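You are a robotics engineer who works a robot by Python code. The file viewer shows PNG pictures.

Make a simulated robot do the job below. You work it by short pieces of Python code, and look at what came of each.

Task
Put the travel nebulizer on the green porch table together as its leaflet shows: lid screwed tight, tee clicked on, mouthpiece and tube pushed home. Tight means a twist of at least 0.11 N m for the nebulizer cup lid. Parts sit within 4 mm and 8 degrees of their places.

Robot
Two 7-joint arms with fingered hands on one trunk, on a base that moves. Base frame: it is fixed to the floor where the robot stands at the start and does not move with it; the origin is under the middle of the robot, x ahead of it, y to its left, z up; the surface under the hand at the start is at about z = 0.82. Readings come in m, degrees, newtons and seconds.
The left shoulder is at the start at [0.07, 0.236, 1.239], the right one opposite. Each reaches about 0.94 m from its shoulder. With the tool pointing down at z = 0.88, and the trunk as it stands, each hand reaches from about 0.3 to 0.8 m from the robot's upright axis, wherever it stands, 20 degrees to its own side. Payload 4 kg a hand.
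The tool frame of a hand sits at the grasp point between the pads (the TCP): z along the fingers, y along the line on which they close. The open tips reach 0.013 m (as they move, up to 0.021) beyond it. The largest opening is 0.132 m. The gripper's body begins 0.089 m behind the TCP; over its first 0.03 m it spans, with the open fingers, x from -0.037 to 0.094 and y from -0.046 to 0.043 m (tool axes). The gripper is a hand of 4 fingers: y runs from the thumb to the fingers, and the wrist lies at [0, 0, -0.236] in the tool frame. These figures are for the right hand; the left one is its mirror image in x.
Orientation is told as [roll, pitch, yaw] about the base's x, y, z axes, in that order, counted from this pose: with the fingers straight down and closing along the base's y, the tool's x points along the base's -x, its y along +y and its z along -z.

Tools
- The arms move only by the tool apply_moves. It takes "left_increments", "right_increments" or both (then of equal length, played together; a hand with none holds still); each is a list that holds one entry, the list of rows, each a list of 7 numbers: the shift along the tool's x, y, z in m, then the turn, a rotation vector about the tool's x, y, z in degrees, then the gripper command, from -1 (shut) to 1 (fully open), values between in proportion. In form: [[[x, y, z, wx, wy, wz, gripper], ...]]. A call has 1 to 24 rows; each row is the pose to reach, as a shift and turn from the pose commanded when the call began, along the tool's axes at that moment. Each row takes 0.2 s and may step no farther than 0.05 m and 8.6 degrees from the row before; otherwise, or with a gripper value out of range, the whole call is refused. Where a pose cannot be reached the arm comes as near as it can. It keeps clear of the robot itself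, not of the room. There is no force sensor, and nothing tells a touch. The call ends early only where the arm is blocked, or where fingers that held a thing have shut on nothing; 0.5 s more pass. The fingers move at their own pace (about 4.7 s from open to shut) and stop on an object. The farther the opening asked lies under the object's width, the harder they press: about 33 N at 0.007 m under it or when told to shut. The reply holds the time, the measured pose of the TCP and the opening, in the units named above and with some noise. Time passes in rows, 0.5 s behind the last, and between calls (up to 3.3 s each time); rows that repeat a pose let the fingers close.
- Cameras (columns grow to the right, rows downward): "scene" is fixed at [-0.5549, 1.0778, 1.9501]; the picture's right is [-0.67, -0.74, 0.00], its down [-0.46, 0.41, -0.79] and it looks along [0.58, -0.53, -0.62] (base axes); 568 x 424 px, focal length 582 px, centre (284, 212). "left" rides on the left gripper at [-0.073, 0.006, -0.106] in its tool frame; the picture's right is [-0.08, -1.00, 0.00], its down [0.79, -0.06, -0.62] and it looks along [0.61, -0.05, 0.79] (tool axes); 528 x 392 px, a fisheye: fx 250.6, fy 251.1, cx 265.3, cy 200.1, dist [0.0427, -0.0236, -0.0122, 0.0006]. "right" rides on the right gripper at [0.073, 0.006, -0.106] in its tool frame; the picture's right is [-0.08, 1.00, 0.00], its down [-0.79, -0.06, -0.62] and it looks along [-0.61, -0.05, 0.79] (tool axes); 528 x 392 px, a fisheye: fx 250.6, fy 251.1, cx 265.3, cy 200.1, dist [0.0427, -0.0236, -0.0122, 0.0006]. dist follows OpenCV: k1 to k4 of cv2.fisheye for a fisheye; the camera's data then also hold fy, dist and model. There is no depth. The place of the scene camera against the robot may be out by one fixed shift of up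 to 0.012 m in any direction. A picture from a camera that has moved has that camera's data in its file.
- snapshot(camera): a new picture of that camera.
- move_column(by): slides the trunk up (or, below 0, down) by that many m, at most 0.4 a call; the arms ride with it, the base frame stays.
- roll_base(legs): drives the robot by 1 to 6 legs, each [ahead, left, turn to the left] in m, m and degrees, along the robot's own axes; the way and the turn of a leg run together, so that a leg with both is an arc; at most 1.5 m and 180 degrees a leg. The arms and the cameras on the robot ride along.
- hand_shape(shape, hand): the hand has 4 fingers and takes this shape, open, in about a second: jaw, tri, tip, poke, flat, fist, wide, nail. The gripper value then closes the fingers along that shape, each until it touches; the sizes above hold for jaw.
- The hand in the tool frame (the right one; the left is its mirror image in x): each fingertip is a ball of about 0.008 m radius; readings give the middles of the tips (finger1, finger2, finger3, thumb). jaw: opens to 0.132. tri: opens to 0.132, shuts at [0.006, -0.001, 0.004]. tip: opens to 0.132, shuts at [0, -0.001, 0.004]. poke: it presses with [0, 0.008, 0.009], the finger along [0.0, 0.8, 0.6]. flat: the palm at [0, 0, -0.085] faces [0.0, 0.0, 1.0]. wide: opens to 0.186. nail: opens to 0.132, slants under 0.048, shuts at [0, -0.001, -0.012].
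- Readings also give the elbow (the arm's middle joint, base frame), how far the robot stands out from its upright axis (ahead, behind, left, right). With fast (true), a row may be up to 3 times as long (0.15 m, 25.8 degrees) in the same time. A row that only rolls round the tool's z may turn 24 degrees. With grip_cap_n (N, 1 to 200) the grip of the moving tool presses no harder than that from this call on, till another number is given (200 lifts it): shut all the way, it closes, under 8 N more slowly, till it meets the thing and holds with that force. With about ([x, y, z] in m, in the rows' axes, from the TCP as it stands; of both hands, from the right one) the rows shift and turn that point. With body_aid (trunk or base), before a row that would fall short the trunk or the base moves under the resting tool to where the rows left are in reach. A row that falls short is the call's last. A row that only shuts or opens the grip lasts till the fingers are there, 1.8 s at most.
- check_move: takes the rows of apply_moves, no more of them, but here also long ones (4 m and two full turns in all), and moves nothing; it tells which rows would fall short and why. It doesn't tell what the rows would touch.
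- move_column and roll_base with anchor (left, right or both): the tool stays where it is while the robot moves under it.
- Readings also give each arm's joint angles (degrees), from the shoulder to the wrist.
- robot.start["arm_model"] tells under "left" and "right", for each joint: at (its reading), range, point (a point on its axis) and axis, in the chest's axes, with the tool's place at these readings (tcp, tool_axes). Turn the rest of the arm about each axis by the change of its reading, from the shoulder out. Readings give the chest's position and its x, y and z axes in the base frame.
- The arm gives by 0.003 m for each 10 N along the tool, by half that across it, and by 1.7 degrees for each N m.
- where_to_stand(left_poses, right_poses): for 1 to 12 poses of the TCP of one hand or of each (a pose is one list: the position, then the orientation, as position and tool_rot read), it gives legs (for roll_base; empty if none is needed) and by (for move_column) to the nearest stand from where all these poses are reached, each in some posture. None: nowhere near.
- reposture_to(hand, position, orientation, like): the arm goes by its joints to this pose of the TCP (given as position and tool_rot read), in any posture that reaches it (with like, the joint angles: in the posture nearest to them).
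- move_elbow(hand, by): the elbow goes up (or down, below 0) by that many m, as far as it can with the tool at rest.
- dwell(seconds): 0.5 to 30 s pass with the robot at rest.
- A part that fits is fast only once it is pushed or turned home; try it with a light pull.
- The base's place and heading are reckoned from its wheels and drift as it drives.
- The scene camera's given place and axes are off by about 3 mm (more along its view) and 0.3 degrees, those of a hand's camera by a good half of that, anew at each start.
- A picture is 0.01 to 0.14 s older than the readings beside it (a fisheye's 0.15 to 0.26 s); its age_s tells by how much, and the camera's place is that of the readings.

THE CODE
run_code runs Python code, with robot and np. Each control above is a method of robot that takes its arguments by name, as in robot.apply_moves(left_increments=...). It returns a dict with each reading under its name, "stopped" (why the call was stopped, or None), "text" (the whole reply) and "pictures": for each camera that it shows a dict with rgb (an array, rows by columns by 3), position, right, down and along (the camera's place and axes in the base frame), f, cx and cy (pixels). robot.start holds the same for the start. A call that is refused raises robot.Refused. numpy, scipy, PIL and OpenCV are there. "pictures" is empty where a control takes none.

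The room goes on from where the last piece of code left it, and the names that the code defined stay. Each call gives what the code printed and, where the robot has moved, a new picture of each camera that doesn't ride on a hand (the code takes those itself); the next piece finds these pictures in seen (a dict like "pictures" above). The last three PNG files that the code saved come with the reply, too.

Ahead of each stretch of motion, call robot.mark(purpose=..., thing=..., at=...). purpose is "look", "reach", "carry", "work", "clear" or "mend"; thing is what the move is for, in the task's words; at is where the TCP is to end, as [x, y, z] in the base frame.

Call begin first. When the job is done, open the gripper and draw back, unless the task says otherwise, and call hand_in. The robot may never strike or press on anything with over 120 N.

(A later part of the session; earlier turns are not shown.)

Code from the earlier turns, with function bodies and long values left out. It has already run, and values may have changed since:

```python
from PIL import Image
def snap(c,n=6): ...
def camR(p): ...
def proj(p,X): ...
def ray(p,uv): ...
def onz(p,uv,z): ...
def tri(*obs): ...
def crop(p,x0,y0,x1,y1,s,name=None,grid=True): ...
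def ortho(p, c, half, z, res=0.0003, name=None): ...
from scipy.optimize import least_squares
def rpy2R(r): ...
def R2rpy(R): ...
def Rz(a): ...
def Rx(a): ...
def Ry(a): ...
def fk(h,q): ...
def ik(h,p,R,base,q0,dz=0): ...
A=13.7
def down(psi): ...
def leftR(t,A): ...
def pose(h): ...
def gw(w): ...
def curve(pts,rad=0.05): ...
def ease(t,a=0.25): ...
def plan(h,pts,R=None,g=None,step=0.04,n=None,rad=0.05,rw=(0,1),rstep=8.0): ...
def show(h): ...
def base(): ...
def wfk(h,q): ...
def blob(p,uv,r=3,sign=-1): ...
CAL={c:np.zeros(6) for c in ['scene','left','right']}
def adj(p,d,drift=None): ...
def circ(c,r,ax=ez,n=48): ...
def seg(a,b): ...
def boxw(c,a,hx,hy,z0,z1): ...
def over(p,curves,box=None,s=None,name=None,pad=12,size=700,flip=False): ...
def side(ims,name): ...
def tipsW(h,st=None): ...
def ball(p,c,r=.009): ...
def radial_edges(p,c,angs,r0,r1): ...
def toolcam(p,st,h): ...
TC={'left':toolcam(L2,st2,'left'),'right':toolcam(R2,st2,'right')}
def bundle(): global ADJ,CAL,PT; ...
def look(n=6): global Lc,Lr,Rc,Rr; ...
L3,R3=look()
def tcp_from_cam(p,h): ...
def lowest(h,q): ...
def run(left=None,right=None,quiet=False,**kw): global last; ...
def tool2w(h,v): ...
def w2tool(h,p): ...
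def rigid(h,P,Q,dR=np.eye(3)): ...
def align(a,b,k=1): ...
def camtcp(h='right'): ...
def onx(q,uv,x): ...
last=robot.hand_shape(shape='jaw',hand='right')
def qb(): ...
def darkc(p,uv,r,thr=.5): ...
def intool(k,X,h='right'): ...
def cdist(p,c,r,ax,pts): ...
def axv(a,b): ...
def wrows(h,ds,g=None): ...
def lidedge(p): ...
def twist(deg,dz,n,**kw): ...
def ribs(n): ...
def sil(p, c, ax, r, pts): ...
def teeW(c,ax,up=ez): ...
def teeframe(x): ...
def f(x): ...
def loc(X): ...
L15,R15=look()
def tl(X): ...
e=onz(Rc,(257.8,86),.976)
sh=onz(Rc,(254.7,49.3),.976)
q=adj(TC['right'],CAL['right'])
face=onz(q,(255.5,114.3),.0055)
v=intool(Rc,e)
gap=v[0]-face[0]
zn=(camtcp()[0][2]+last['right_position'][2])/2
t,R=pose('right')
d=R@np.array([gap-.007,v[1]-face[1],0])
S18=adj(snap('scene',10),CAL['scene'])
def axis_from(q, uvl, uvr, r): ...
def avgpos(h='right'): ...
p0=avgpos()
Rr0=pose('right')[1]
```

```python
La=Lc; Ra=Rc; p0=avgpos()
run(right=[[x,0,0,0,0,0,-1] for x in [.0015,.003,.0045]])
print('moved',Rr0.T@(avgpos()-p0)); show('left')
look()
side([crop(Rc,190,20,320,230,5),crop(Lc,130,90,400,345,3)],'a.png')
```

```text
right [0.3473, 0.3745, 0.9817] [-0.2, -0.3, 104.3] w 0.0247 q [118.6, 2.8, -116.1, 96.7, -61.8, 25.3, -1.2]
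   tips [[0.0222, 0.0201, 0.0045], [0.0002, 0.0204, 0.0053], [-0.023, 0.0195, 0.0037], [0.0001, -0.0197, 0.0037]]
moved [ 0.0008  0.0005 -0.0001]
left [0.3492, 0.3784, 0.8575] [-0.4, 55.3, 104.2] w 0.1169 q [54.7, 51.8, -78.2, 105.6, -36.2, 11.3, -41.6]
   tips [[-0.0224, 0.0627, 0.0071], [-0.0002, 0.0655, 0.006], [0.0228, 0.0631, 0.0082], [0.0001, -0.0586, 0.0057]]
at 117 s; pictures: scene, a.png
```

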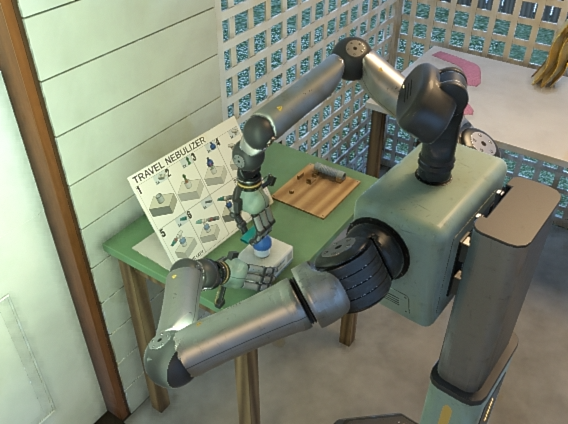

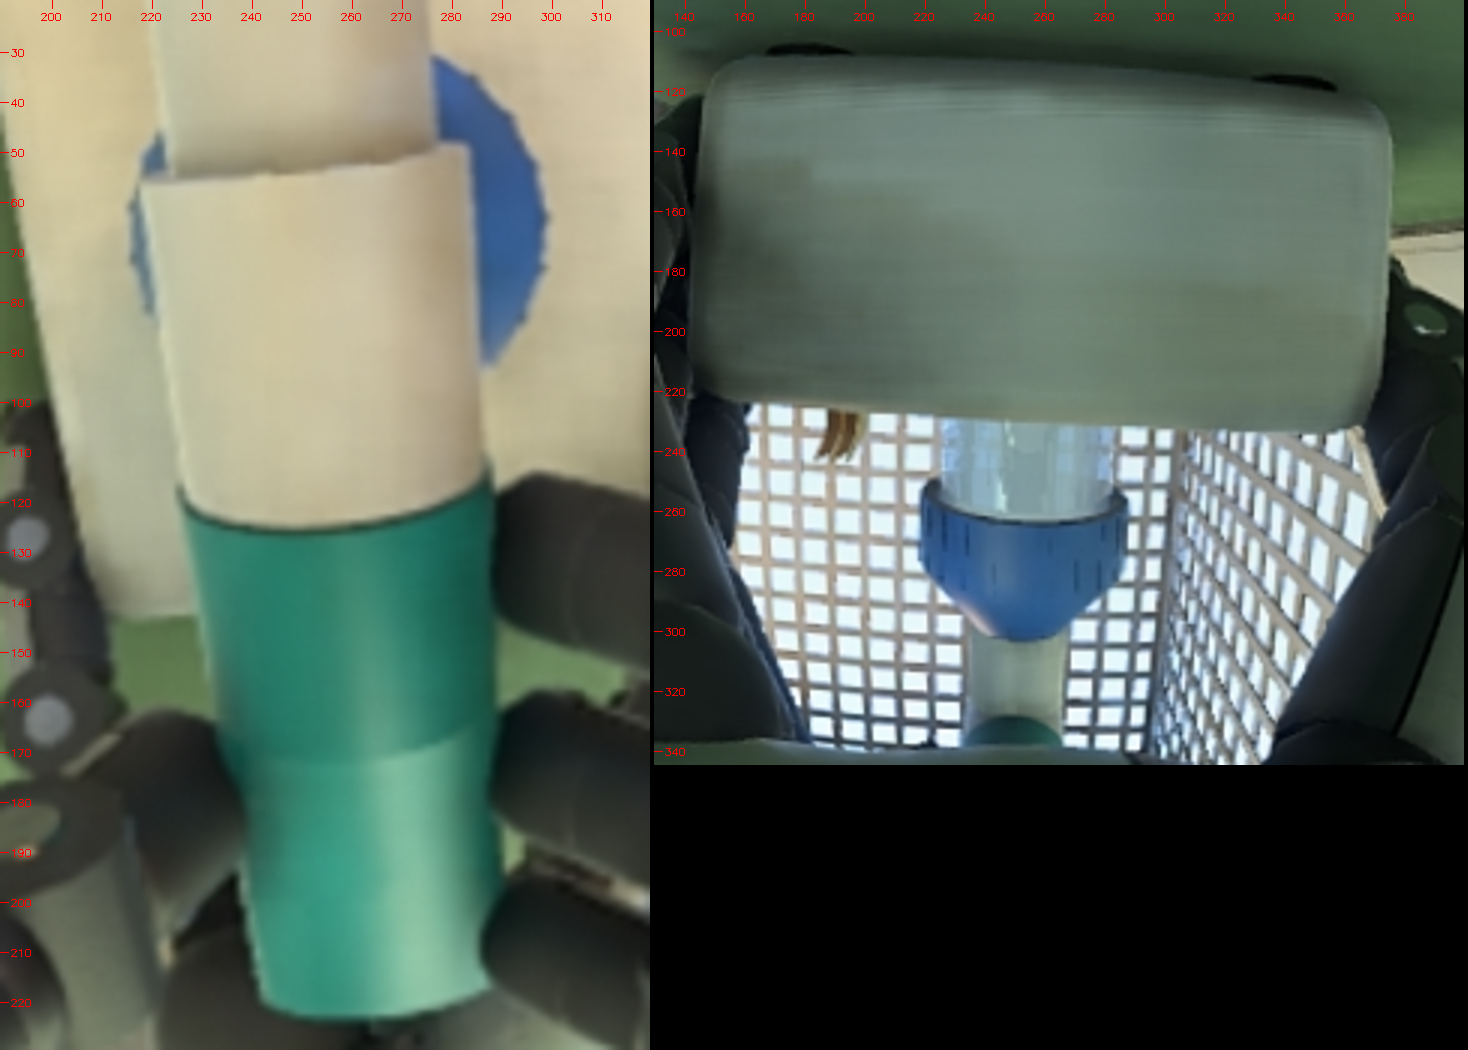

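```python
Ra=Rc; p0=avgpos()
print(onz(q,(256,114.5),.005),onz(q,(250.5,52.3),.005))
run(right=[[x,0,0,0,0,0,-1] for x in [-.002,-.004,-.0051]])
print('moved',Rr0.T@(avgpos()-p0))
look(); Rb=Rc
side([crop(Ra,190,20,320,180,6),crop(Rc,190,20,320,180,6)],'a.png')
```

```text
[ 0.0323 -0.0003  0.005 ] [ 0.0604 -0.0001  0.005 ]
right [0.3481, 0.376, 0.9807] [0.0, -0.2, 104.0] w 0.0247 q [118.5, 2.3, -116.1, 96.0, -62.1, 25.6, -1.1]
   tips [[0.0222, 0.0201, 0.0045], [0.0002, 0.0204, 0.0053], [-0.023, 0.0195, 0.0037], [0.0001, -0.0197, 0.0037]]
moved [-0.0013 -0.0001  0.0006]
at 118 s; pictures: scene, a.png
```

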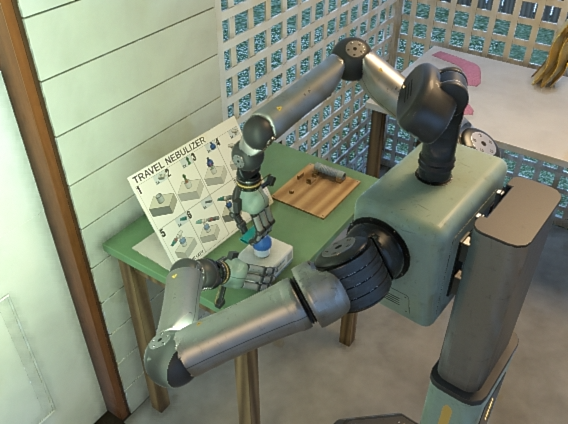

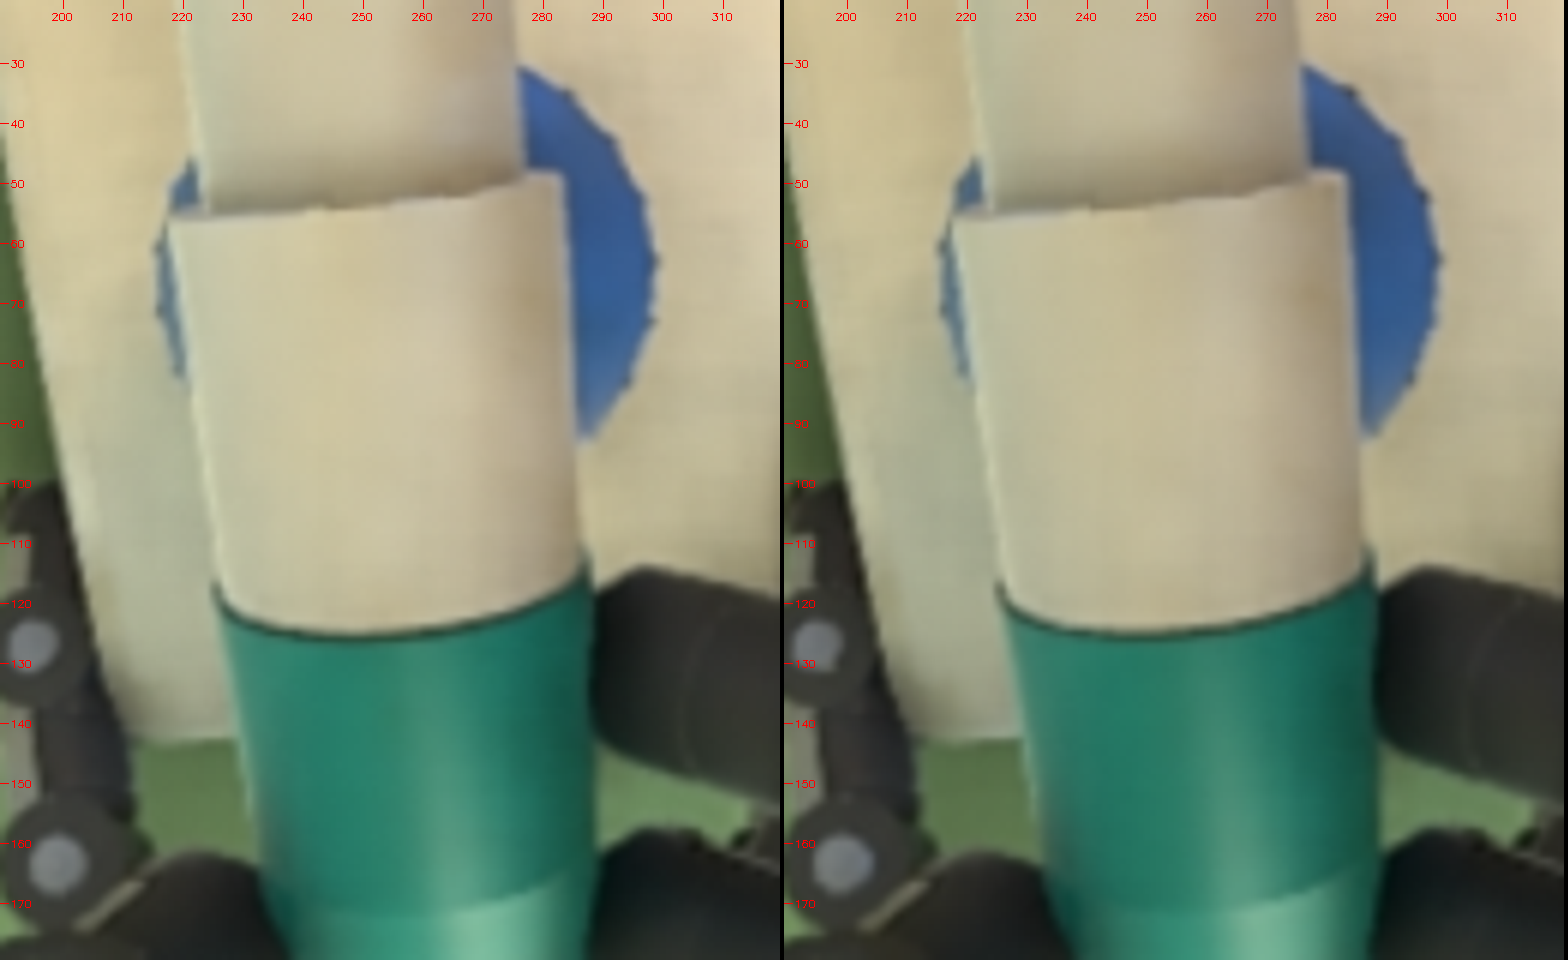

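```python
robot.mark(purpose='clear',thing='mouthpiece',at=tool2w('right',[0,0,-.05]).tolist())
run(right=[[0,0,0,0,0,0,gw(.048)]]); L19,R19=look()
side([crop(Rb,190,20,320,235,5),crop(Rc,190,20,320,235,5)],'a.png')
def f(x):
    c=x[:3]; ax=Rz(x[3])[:,0]; r,h=x[4:6]
    return np.concatenate([sil(ADJ['R6'],c,ax,r,[(155,22),(183,25.3),(288,50.7),(314,60),(302,9.5),(330,20.5)]),sil(ADJ['R7'],c,ax,r,[(95,14.3),(135,14),(303,49.5),(350,68),(376,6.5)]),
      sil(ADJ['R15'],c,ax,r,[(146,132),(153.5,156),(187.5,120),(193.3,144)]),sil(ADJ['R3'],c,ax,r,[(33,128),(41,149),(84,228)]),
      cdist(ADJ['R6'],c+ax*h,r,ax,[(147.6,10)]),cdist(ADJ['R6'],c-ax*h,r,ax,[(333.3,27),(327,47)]),cdist(ADJ['R7'],c-ax*h,r,ax,[(383.8,19),(375,46)]),cdist(ADJ['R7'],c+ax*h,r,ax,[(82,3)]),cdist(ADJ['R15'],c+ax*h,r,ax,[(165,162),(185,156)]),
      proj(ADJ['R3'],c-ax*h)-[47,117]])
s=least_squares(f,[.545,-.125,.849,A,.0143,.055],x_scale=[.001]*3+[1,.001,.001]); print('tube',s.x,s.fun.round(1)); TB=s.x.copy(); tax=Rz(TB[3])[:,0]
W=[circ(TB[:3]+tax*k,TB[4],tax) for k in (TB[5],TB[5]-.024,-TB[5]+.02,-TB[5])]
Image.fromarray(np.vstack([over(ADJ['R6'],W,box=(135,0,345,70),s=7),over(ADJ['R7'],W,box=(50,0,418,80),s=4)[:,:1470]])).save('b.png')
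a=crop(R15,462,180,528,250,10,grid=False)[::-1,::-1]; b=crop(L19,415,175,500,270,8,grid=False)[::-1,::-1]; side([a,b,crop(R3,25,95,75,160,10)],'c.png')
```

```text
right [0.3479, 0.377, 0.9799] [0.0, -0.1, 104.2] w 0.0483 q [118.5, 2.2, -116.1, 96.1, -62.1, 25.5, -1.1]
   tips [[0.0227, 0.032, 0.0059], [-0.0001, 0.032, 0.0052], [-0.0227, 0.0321, 0.0051], [0.0001, -0.0341, 0.0033]]
tube [ 0.5426 -0.1248  0.8495 13.6814  0.0142  0.055 ] [ 0.2 -0.  -0.   0.2  0.5  0.3  0.3  0.   0.2  0.3 -0.6  0.2  0.3 -0.3 -0.1 -0.3 -0.1 -1.1  0.4  0.6  0.4  0.1 -0.2 -0.2  0.1 -0.3  0.1 -1.1]
at 120 s; pictures: scene, a.png, b.png, c.png
```

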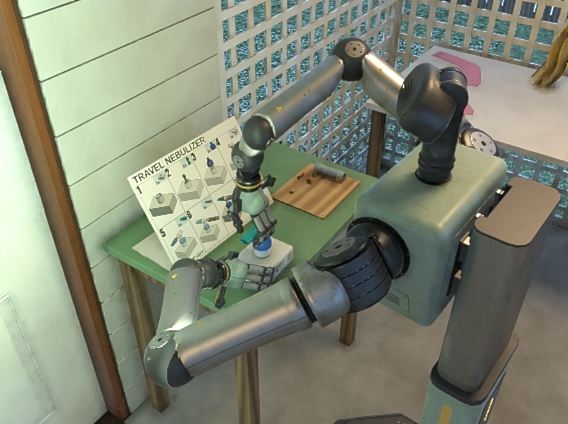

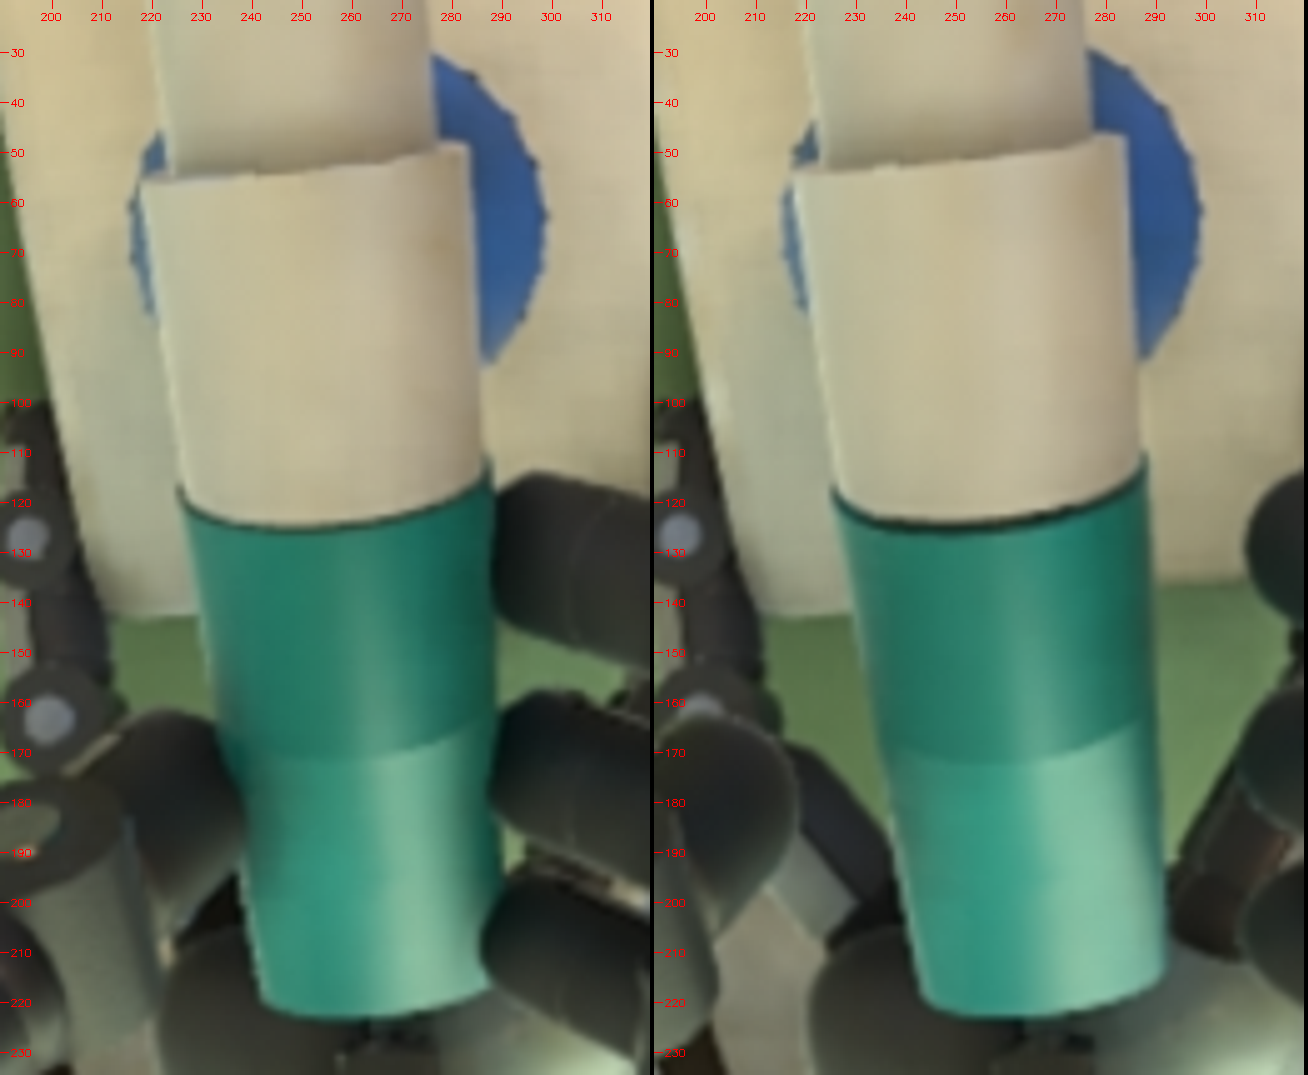

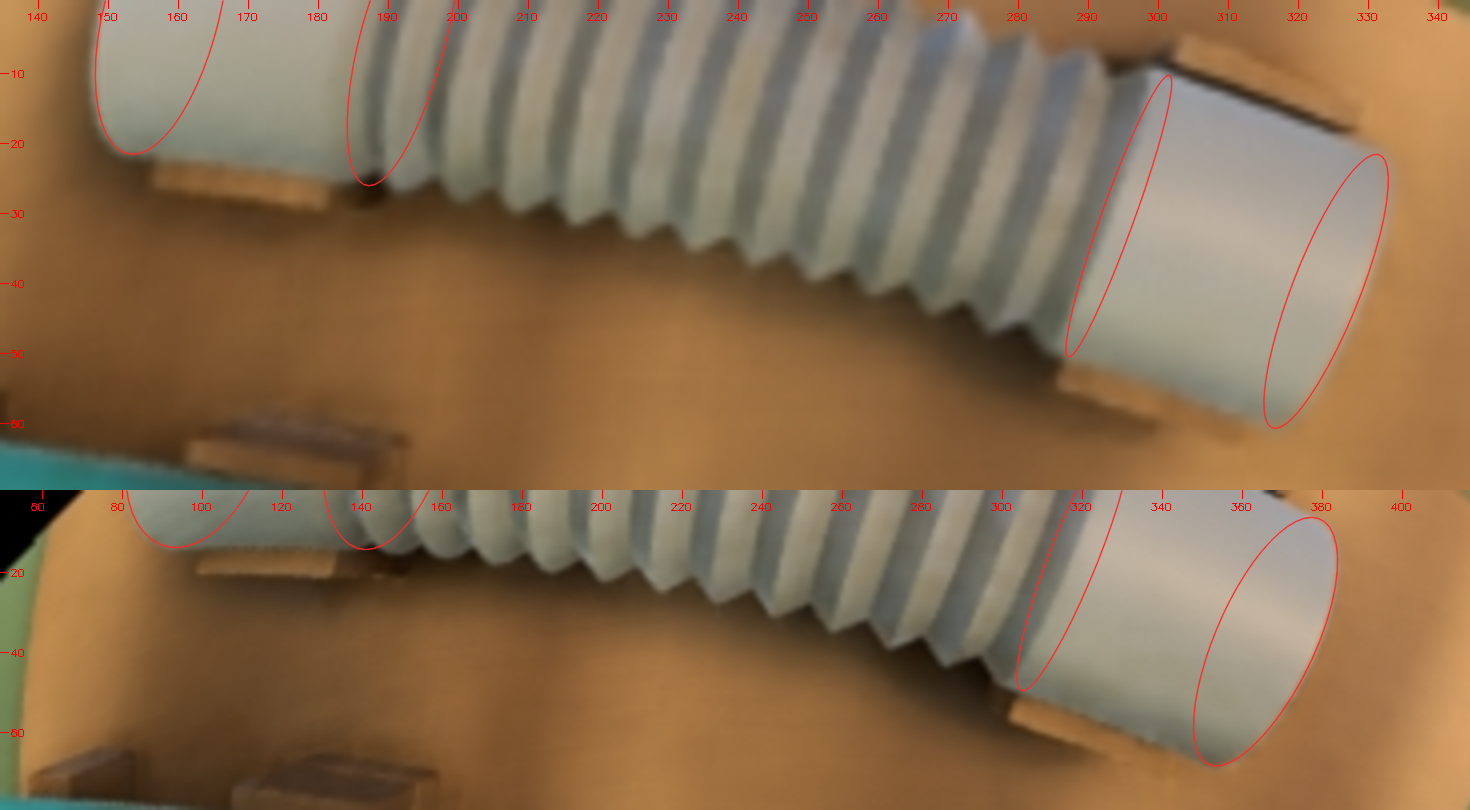

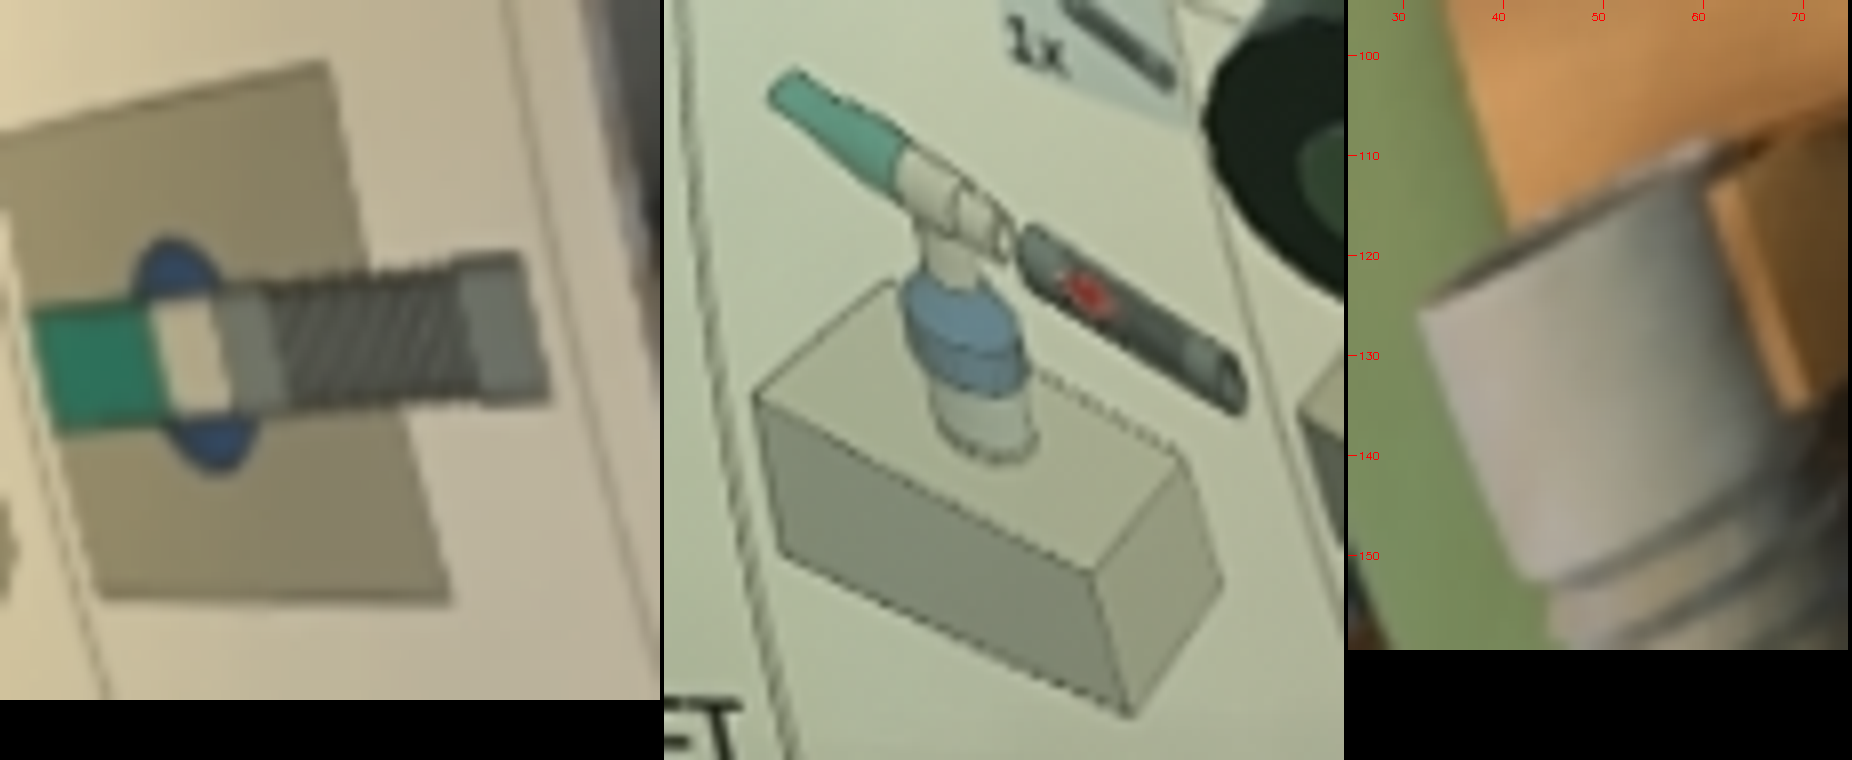

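```python
robot.mark(purpose='work',thing='mouthpiece',at=tool2w('right',[.001,0,0]).tolist())
run(right=[[0,.0003,0,0,0,0,-1]]*2); look(); Q=[(L19,R19),(Lc,Rc)]
run(right=[[x,0,0,0,0,0,-1] for x in [.0015,.003,.0047]]); look(); Q.append((Lc,Rc))
run(right=[[x,0,0,0,0,0,-1] for x in [-.002,-.004,-.0057]]); look(); Q.append((Lc,Rc))
def seam(Q):
    side([crop(r,210,35,305,235,4) for l,r in Q],'a.png'); side([crop(l,225,290,280,345,7) for l,r in Q],'b.png'); side([crop(r,220,105,295,135,6) for l,r in Q],'c.png')
seam(Q)
```

```text
right [0.3481, 0.3769, 0.9796] [0.0, -0.2, 104.2] w 0.0245 q [118.4, 2.3, -116.1, 96.1, -62.0, 25.4, -1.1]
   tips [[0.0227, 0.0197, 0.005], [-0.0003, 0.0191, 0.0058], [-0.023, 0.0197, 0.0056], [0.0004, -0.0197, 0.0017]]
right [0.3464, 0.3756, 0.9811] [-0.1, -0.4, 104.5] w 0.0243 q [118.5, 2.9, -116.0, 96.7, -61.8, 25.2, -1.3]
   tips [[0.0227, 0.0197, 0.005], [-0.0003, 0.0191, 0.0058], [-0.023, 0.0197, 0.0056], [0.0004, -0.0197, 0.0017]]
right [0.3486, 0.3763, 0.98] [0.1, -0.3, 104.2] w 0.0243 q [118.4, 2.3, -116.0, 96.0, -62.1, 25.5, -1.2]
   tips [[0.0227, 0.0197, 0.005], [-0.0003, 0.0191, 0.0058], [-0.023, 0.0197, 0.0056], [0.0004, -0.0197, 0.0017]]
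at 123 s; pictures: scene, a.png, b.png, c.png
```

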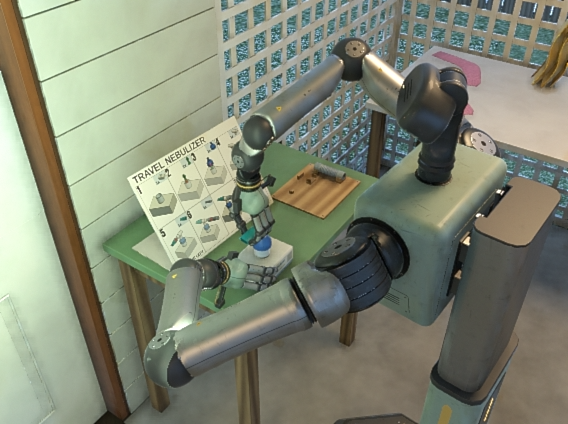

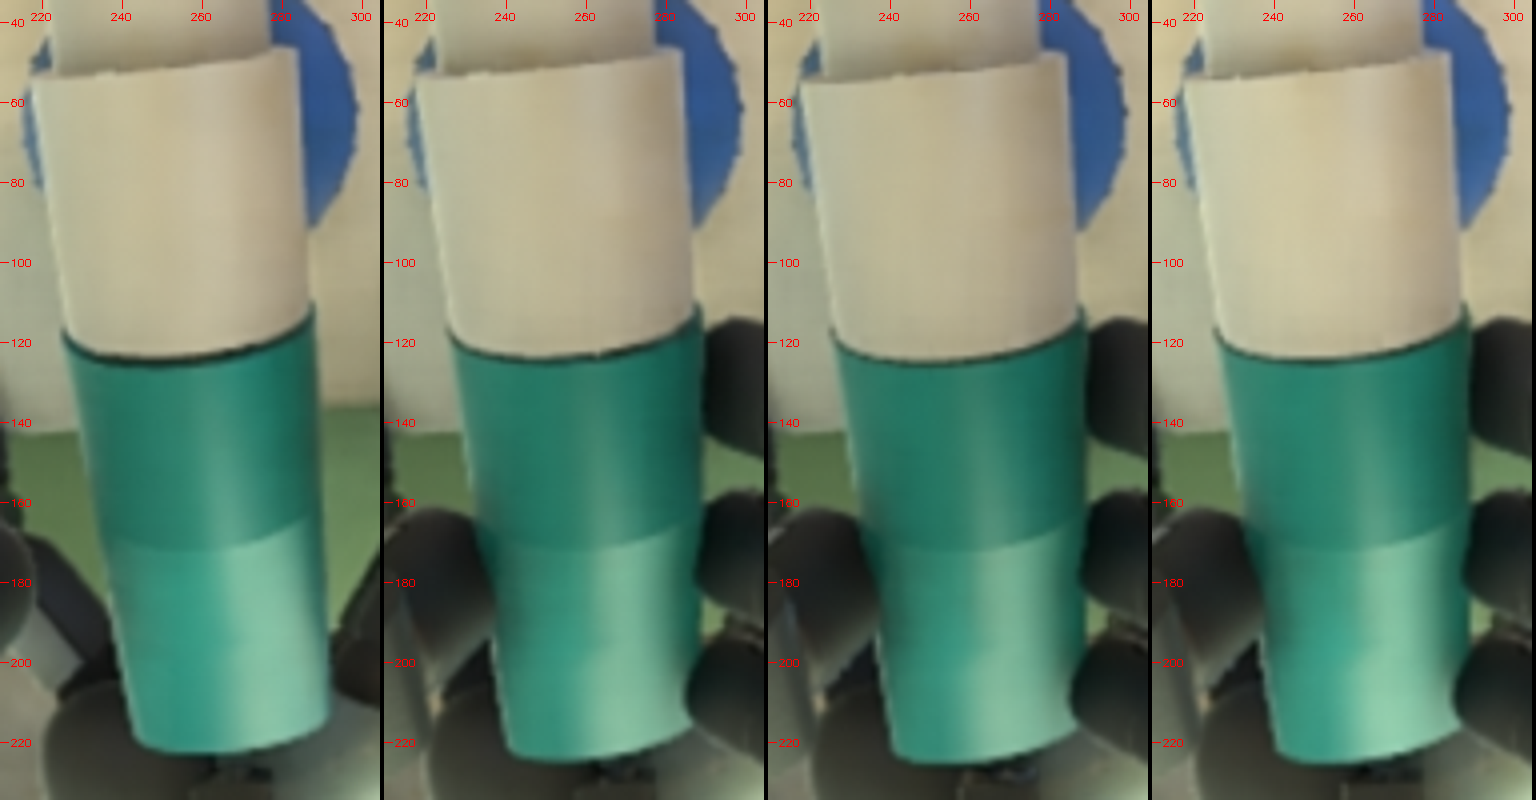

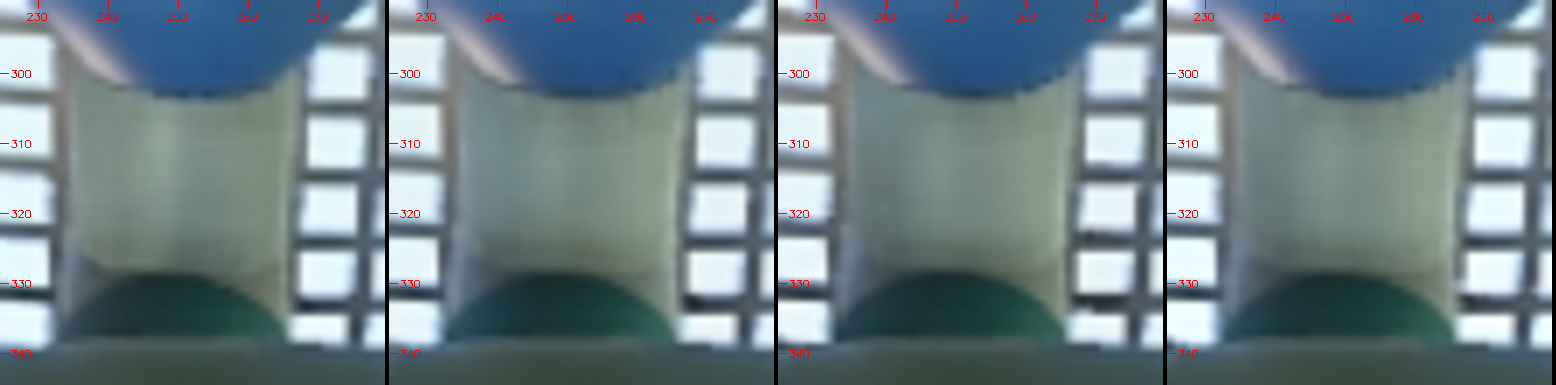

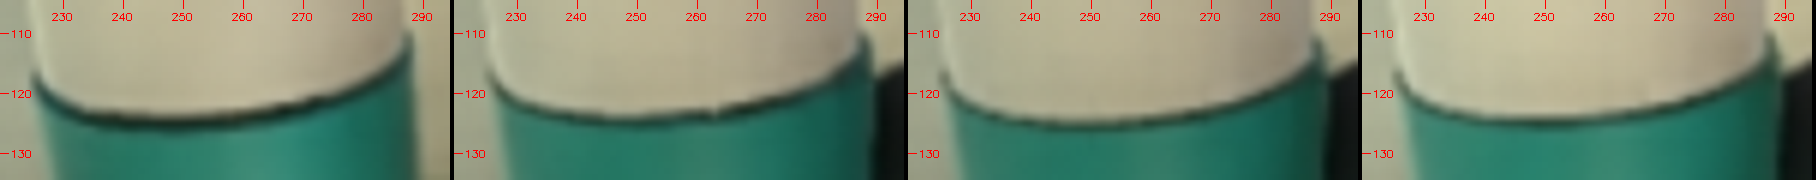

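```python
def body(): print('   ',last['robot x, y, heading'],last['chest position'],last['chest axes'][0],last['chest axes'][2],'L',last['left_position'],last['left_tool_rot'])
body(); Q=[Q[-1]]
run(right=[[x,0,0,0,0,0,-1] for x in [.002,.004,.006,.008,.0095]]); body(); look(); Q.append((Lc,Rc))
seam(Q); side([crop(l,120,90,420,345,3) for l,r in Q],'c.png')
```

```text
[-0.1302, 0.2596, 9.4] [-0.1267, 0.2616, 1.2383] [0.9866, 0.1629, -0.0039] [0.0037, 0.0016, 1.0] L [0.3491, 0.3785, 0.8575] [-0.6, 55.2, 104.2]
right [0.3476, 0.374, 0.9818] [0.0, -0.8, 104.5] w 0.0243 q [118.4, 3.4, -116.0, 96.8, -61.8, 25.2, -1.7]
   tips [[0.0227, 0.0197, 0.005], [-0.0003, 0.0191, 0.0058], [-0.023, 0.0197, 0.0056], [0.0004, -0.0197, 0.0017]]
    [-0.1302, 0.2598, 9.4] [-0.127, 0.2633, 1.2395] [0.9865, 0.1637, -0.0032] [0.0029, 0.0026, 1.0] L [0.3482, 0.3792, 0.857] [-0.4, 55.2, 104.1]
at 124 s; pictures: scene, a.png, b.png, c.png
```

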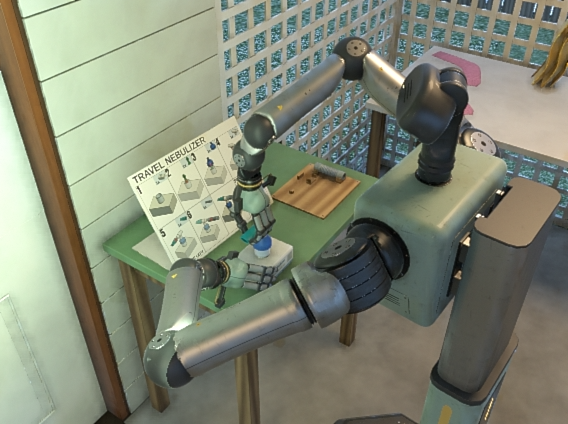

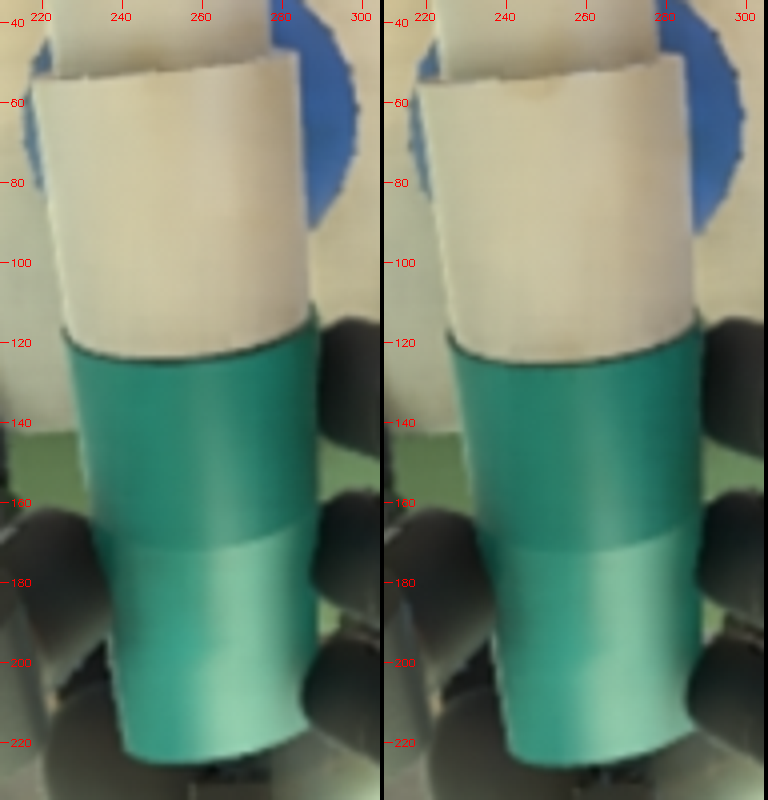

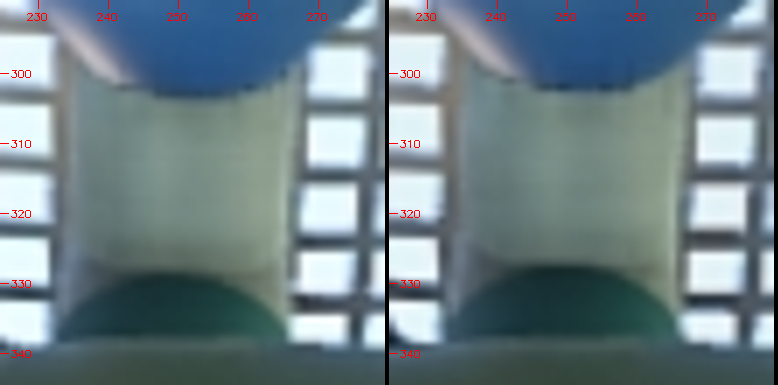

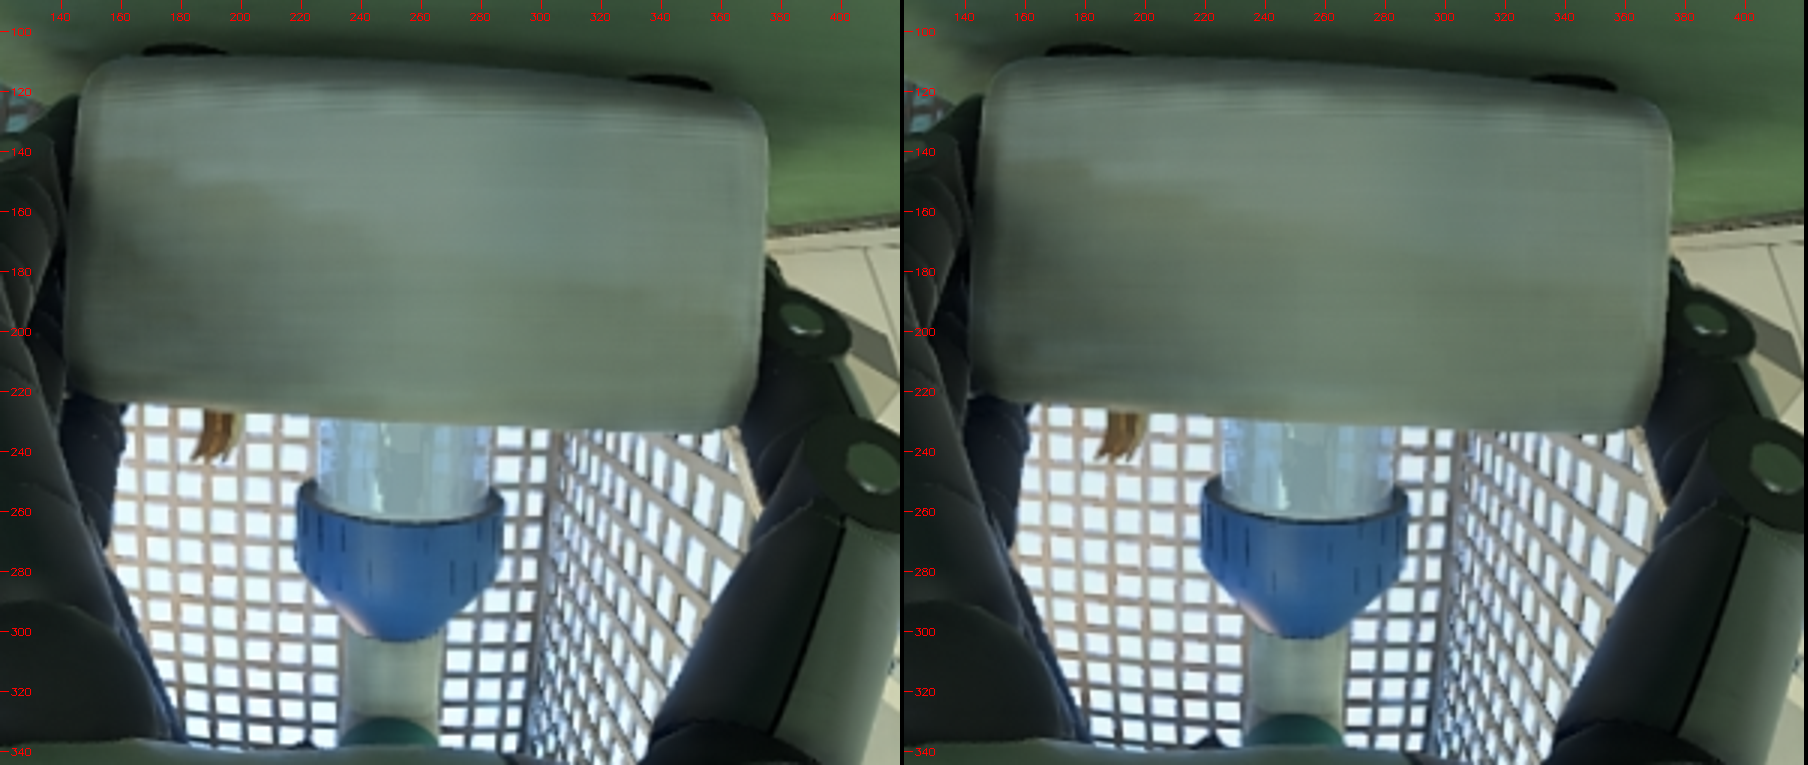

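```python
run(right=[[x,0,0,0,0,0,-1] for x in [-.003,-.006,-.009,-.0113]]); body(); look(); Q.append((Lc,Rc))
seam(Q)
```

```text
right [0.3475, 0.3764, 0.9784] [0.0, -0.3, 104.2] w 0.0243 q [118.2, 2.0, -115.8, 95.7, -62.4, 25.5, -1.2]
   tips [[0.0227, 0.0197, 0.005], [-0.0003, 0.0191, 0.0058], [-0.0229, 0.0174, 0.0051], [0.0004, -0.0197, 0.0017]]
    [-0.1302, 0.2595, 9.4] [-0.1258, 0.2626, 1.2393] [0.9867, 0.1627, -0.004] [0.0038, 0.0012, 1.0] L [0.3481, 0.3783, 0.8564] [-0.4, 55.3, 104.1]
at 126 s; pictures: scene, a.png, b.png, c.png
```

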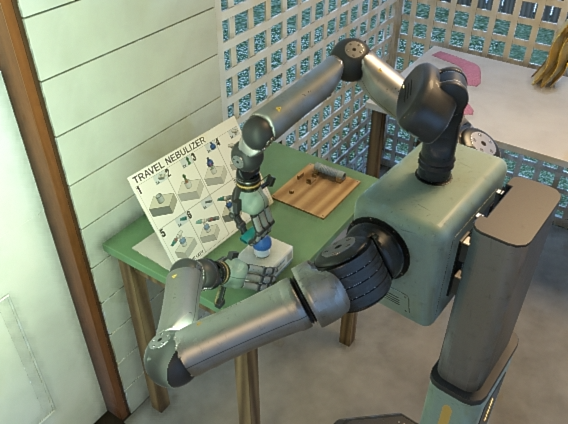

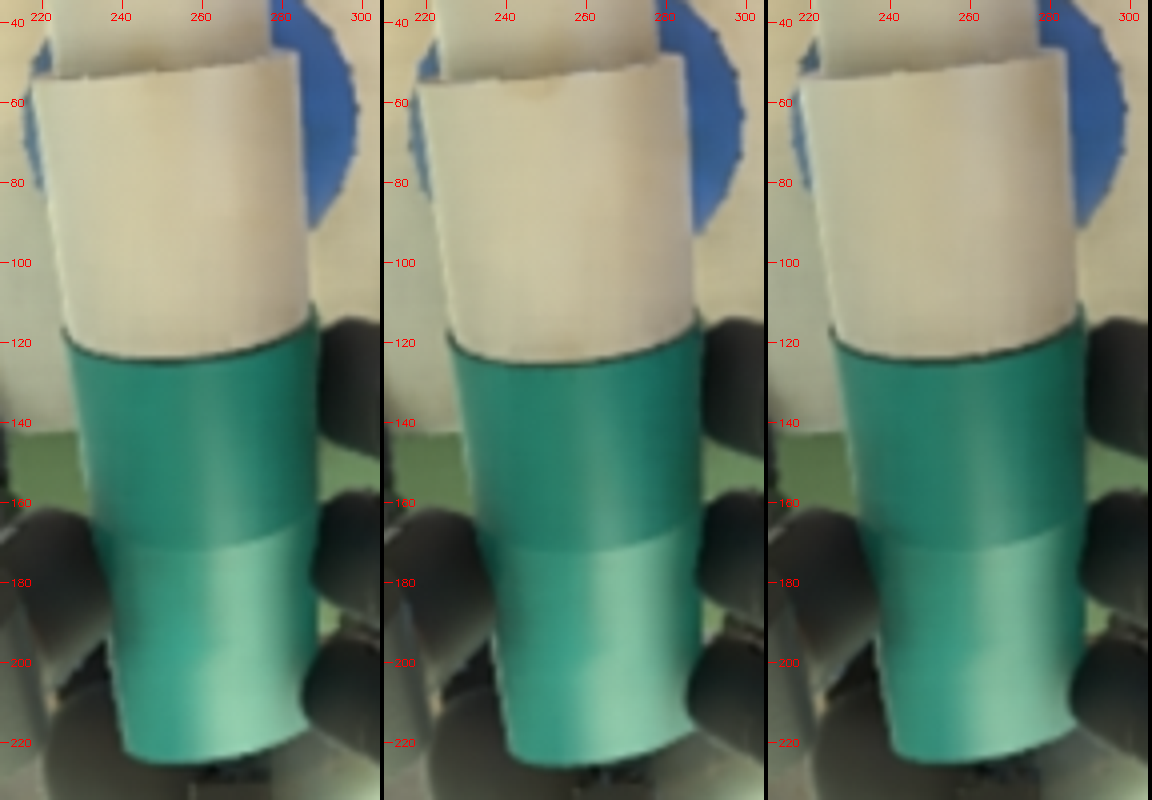

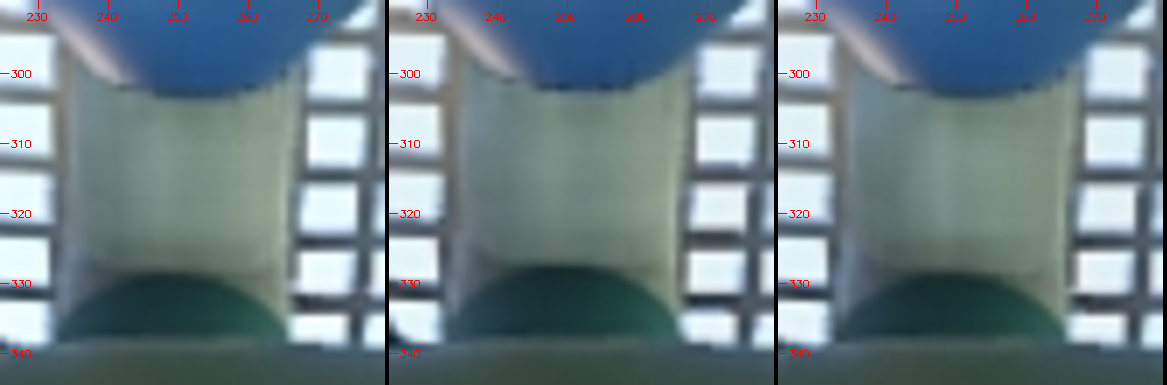

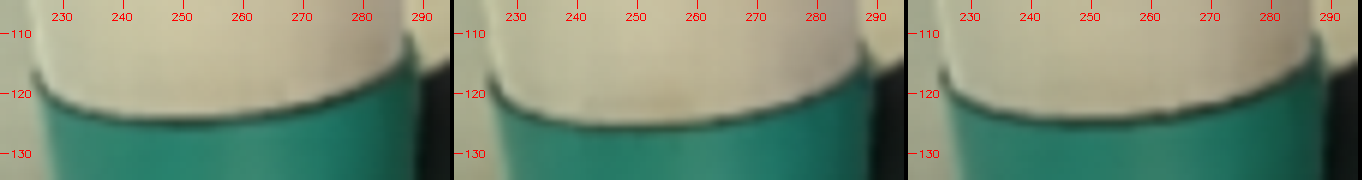

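```python
robot.mark(purpose='clear',thing='mouthpiece',at=tool2w('right',[0,0,-.05]).tolist())
run(right=[[0,0,0,0,0,0,gw(.048)]]); body(); look()
seam([(L19,R19),Q[-1],(Lc,Rc)])
```

```text
right [0.3471, 0.3795, 0.9814] [-0.1, -0.2, 104.2] w 0.0467 q [118.3, 1.9, -115.8, 95.7, -62.4, 25.5, -1.1]
   tips [[0.0231, 0.0317, 0.0047], [-0.0003, 0.0319, 0.005], [-0.0223, 0.0315, 0.0055], [0.0, -0.0333, 0.0047]]
    [-0.1302, 0.2597, 9.4] [-0.1259, 0.2629, 1.2393] [0.9866, 0.1633, -0.0039] [0.0038, 0.0013, 1.0] L [0.348, 0.3782, 0.8563] [-0.4, 55.2, 104.1]
at 127 s; pictures: scene, a.png, b.png, c.png
```

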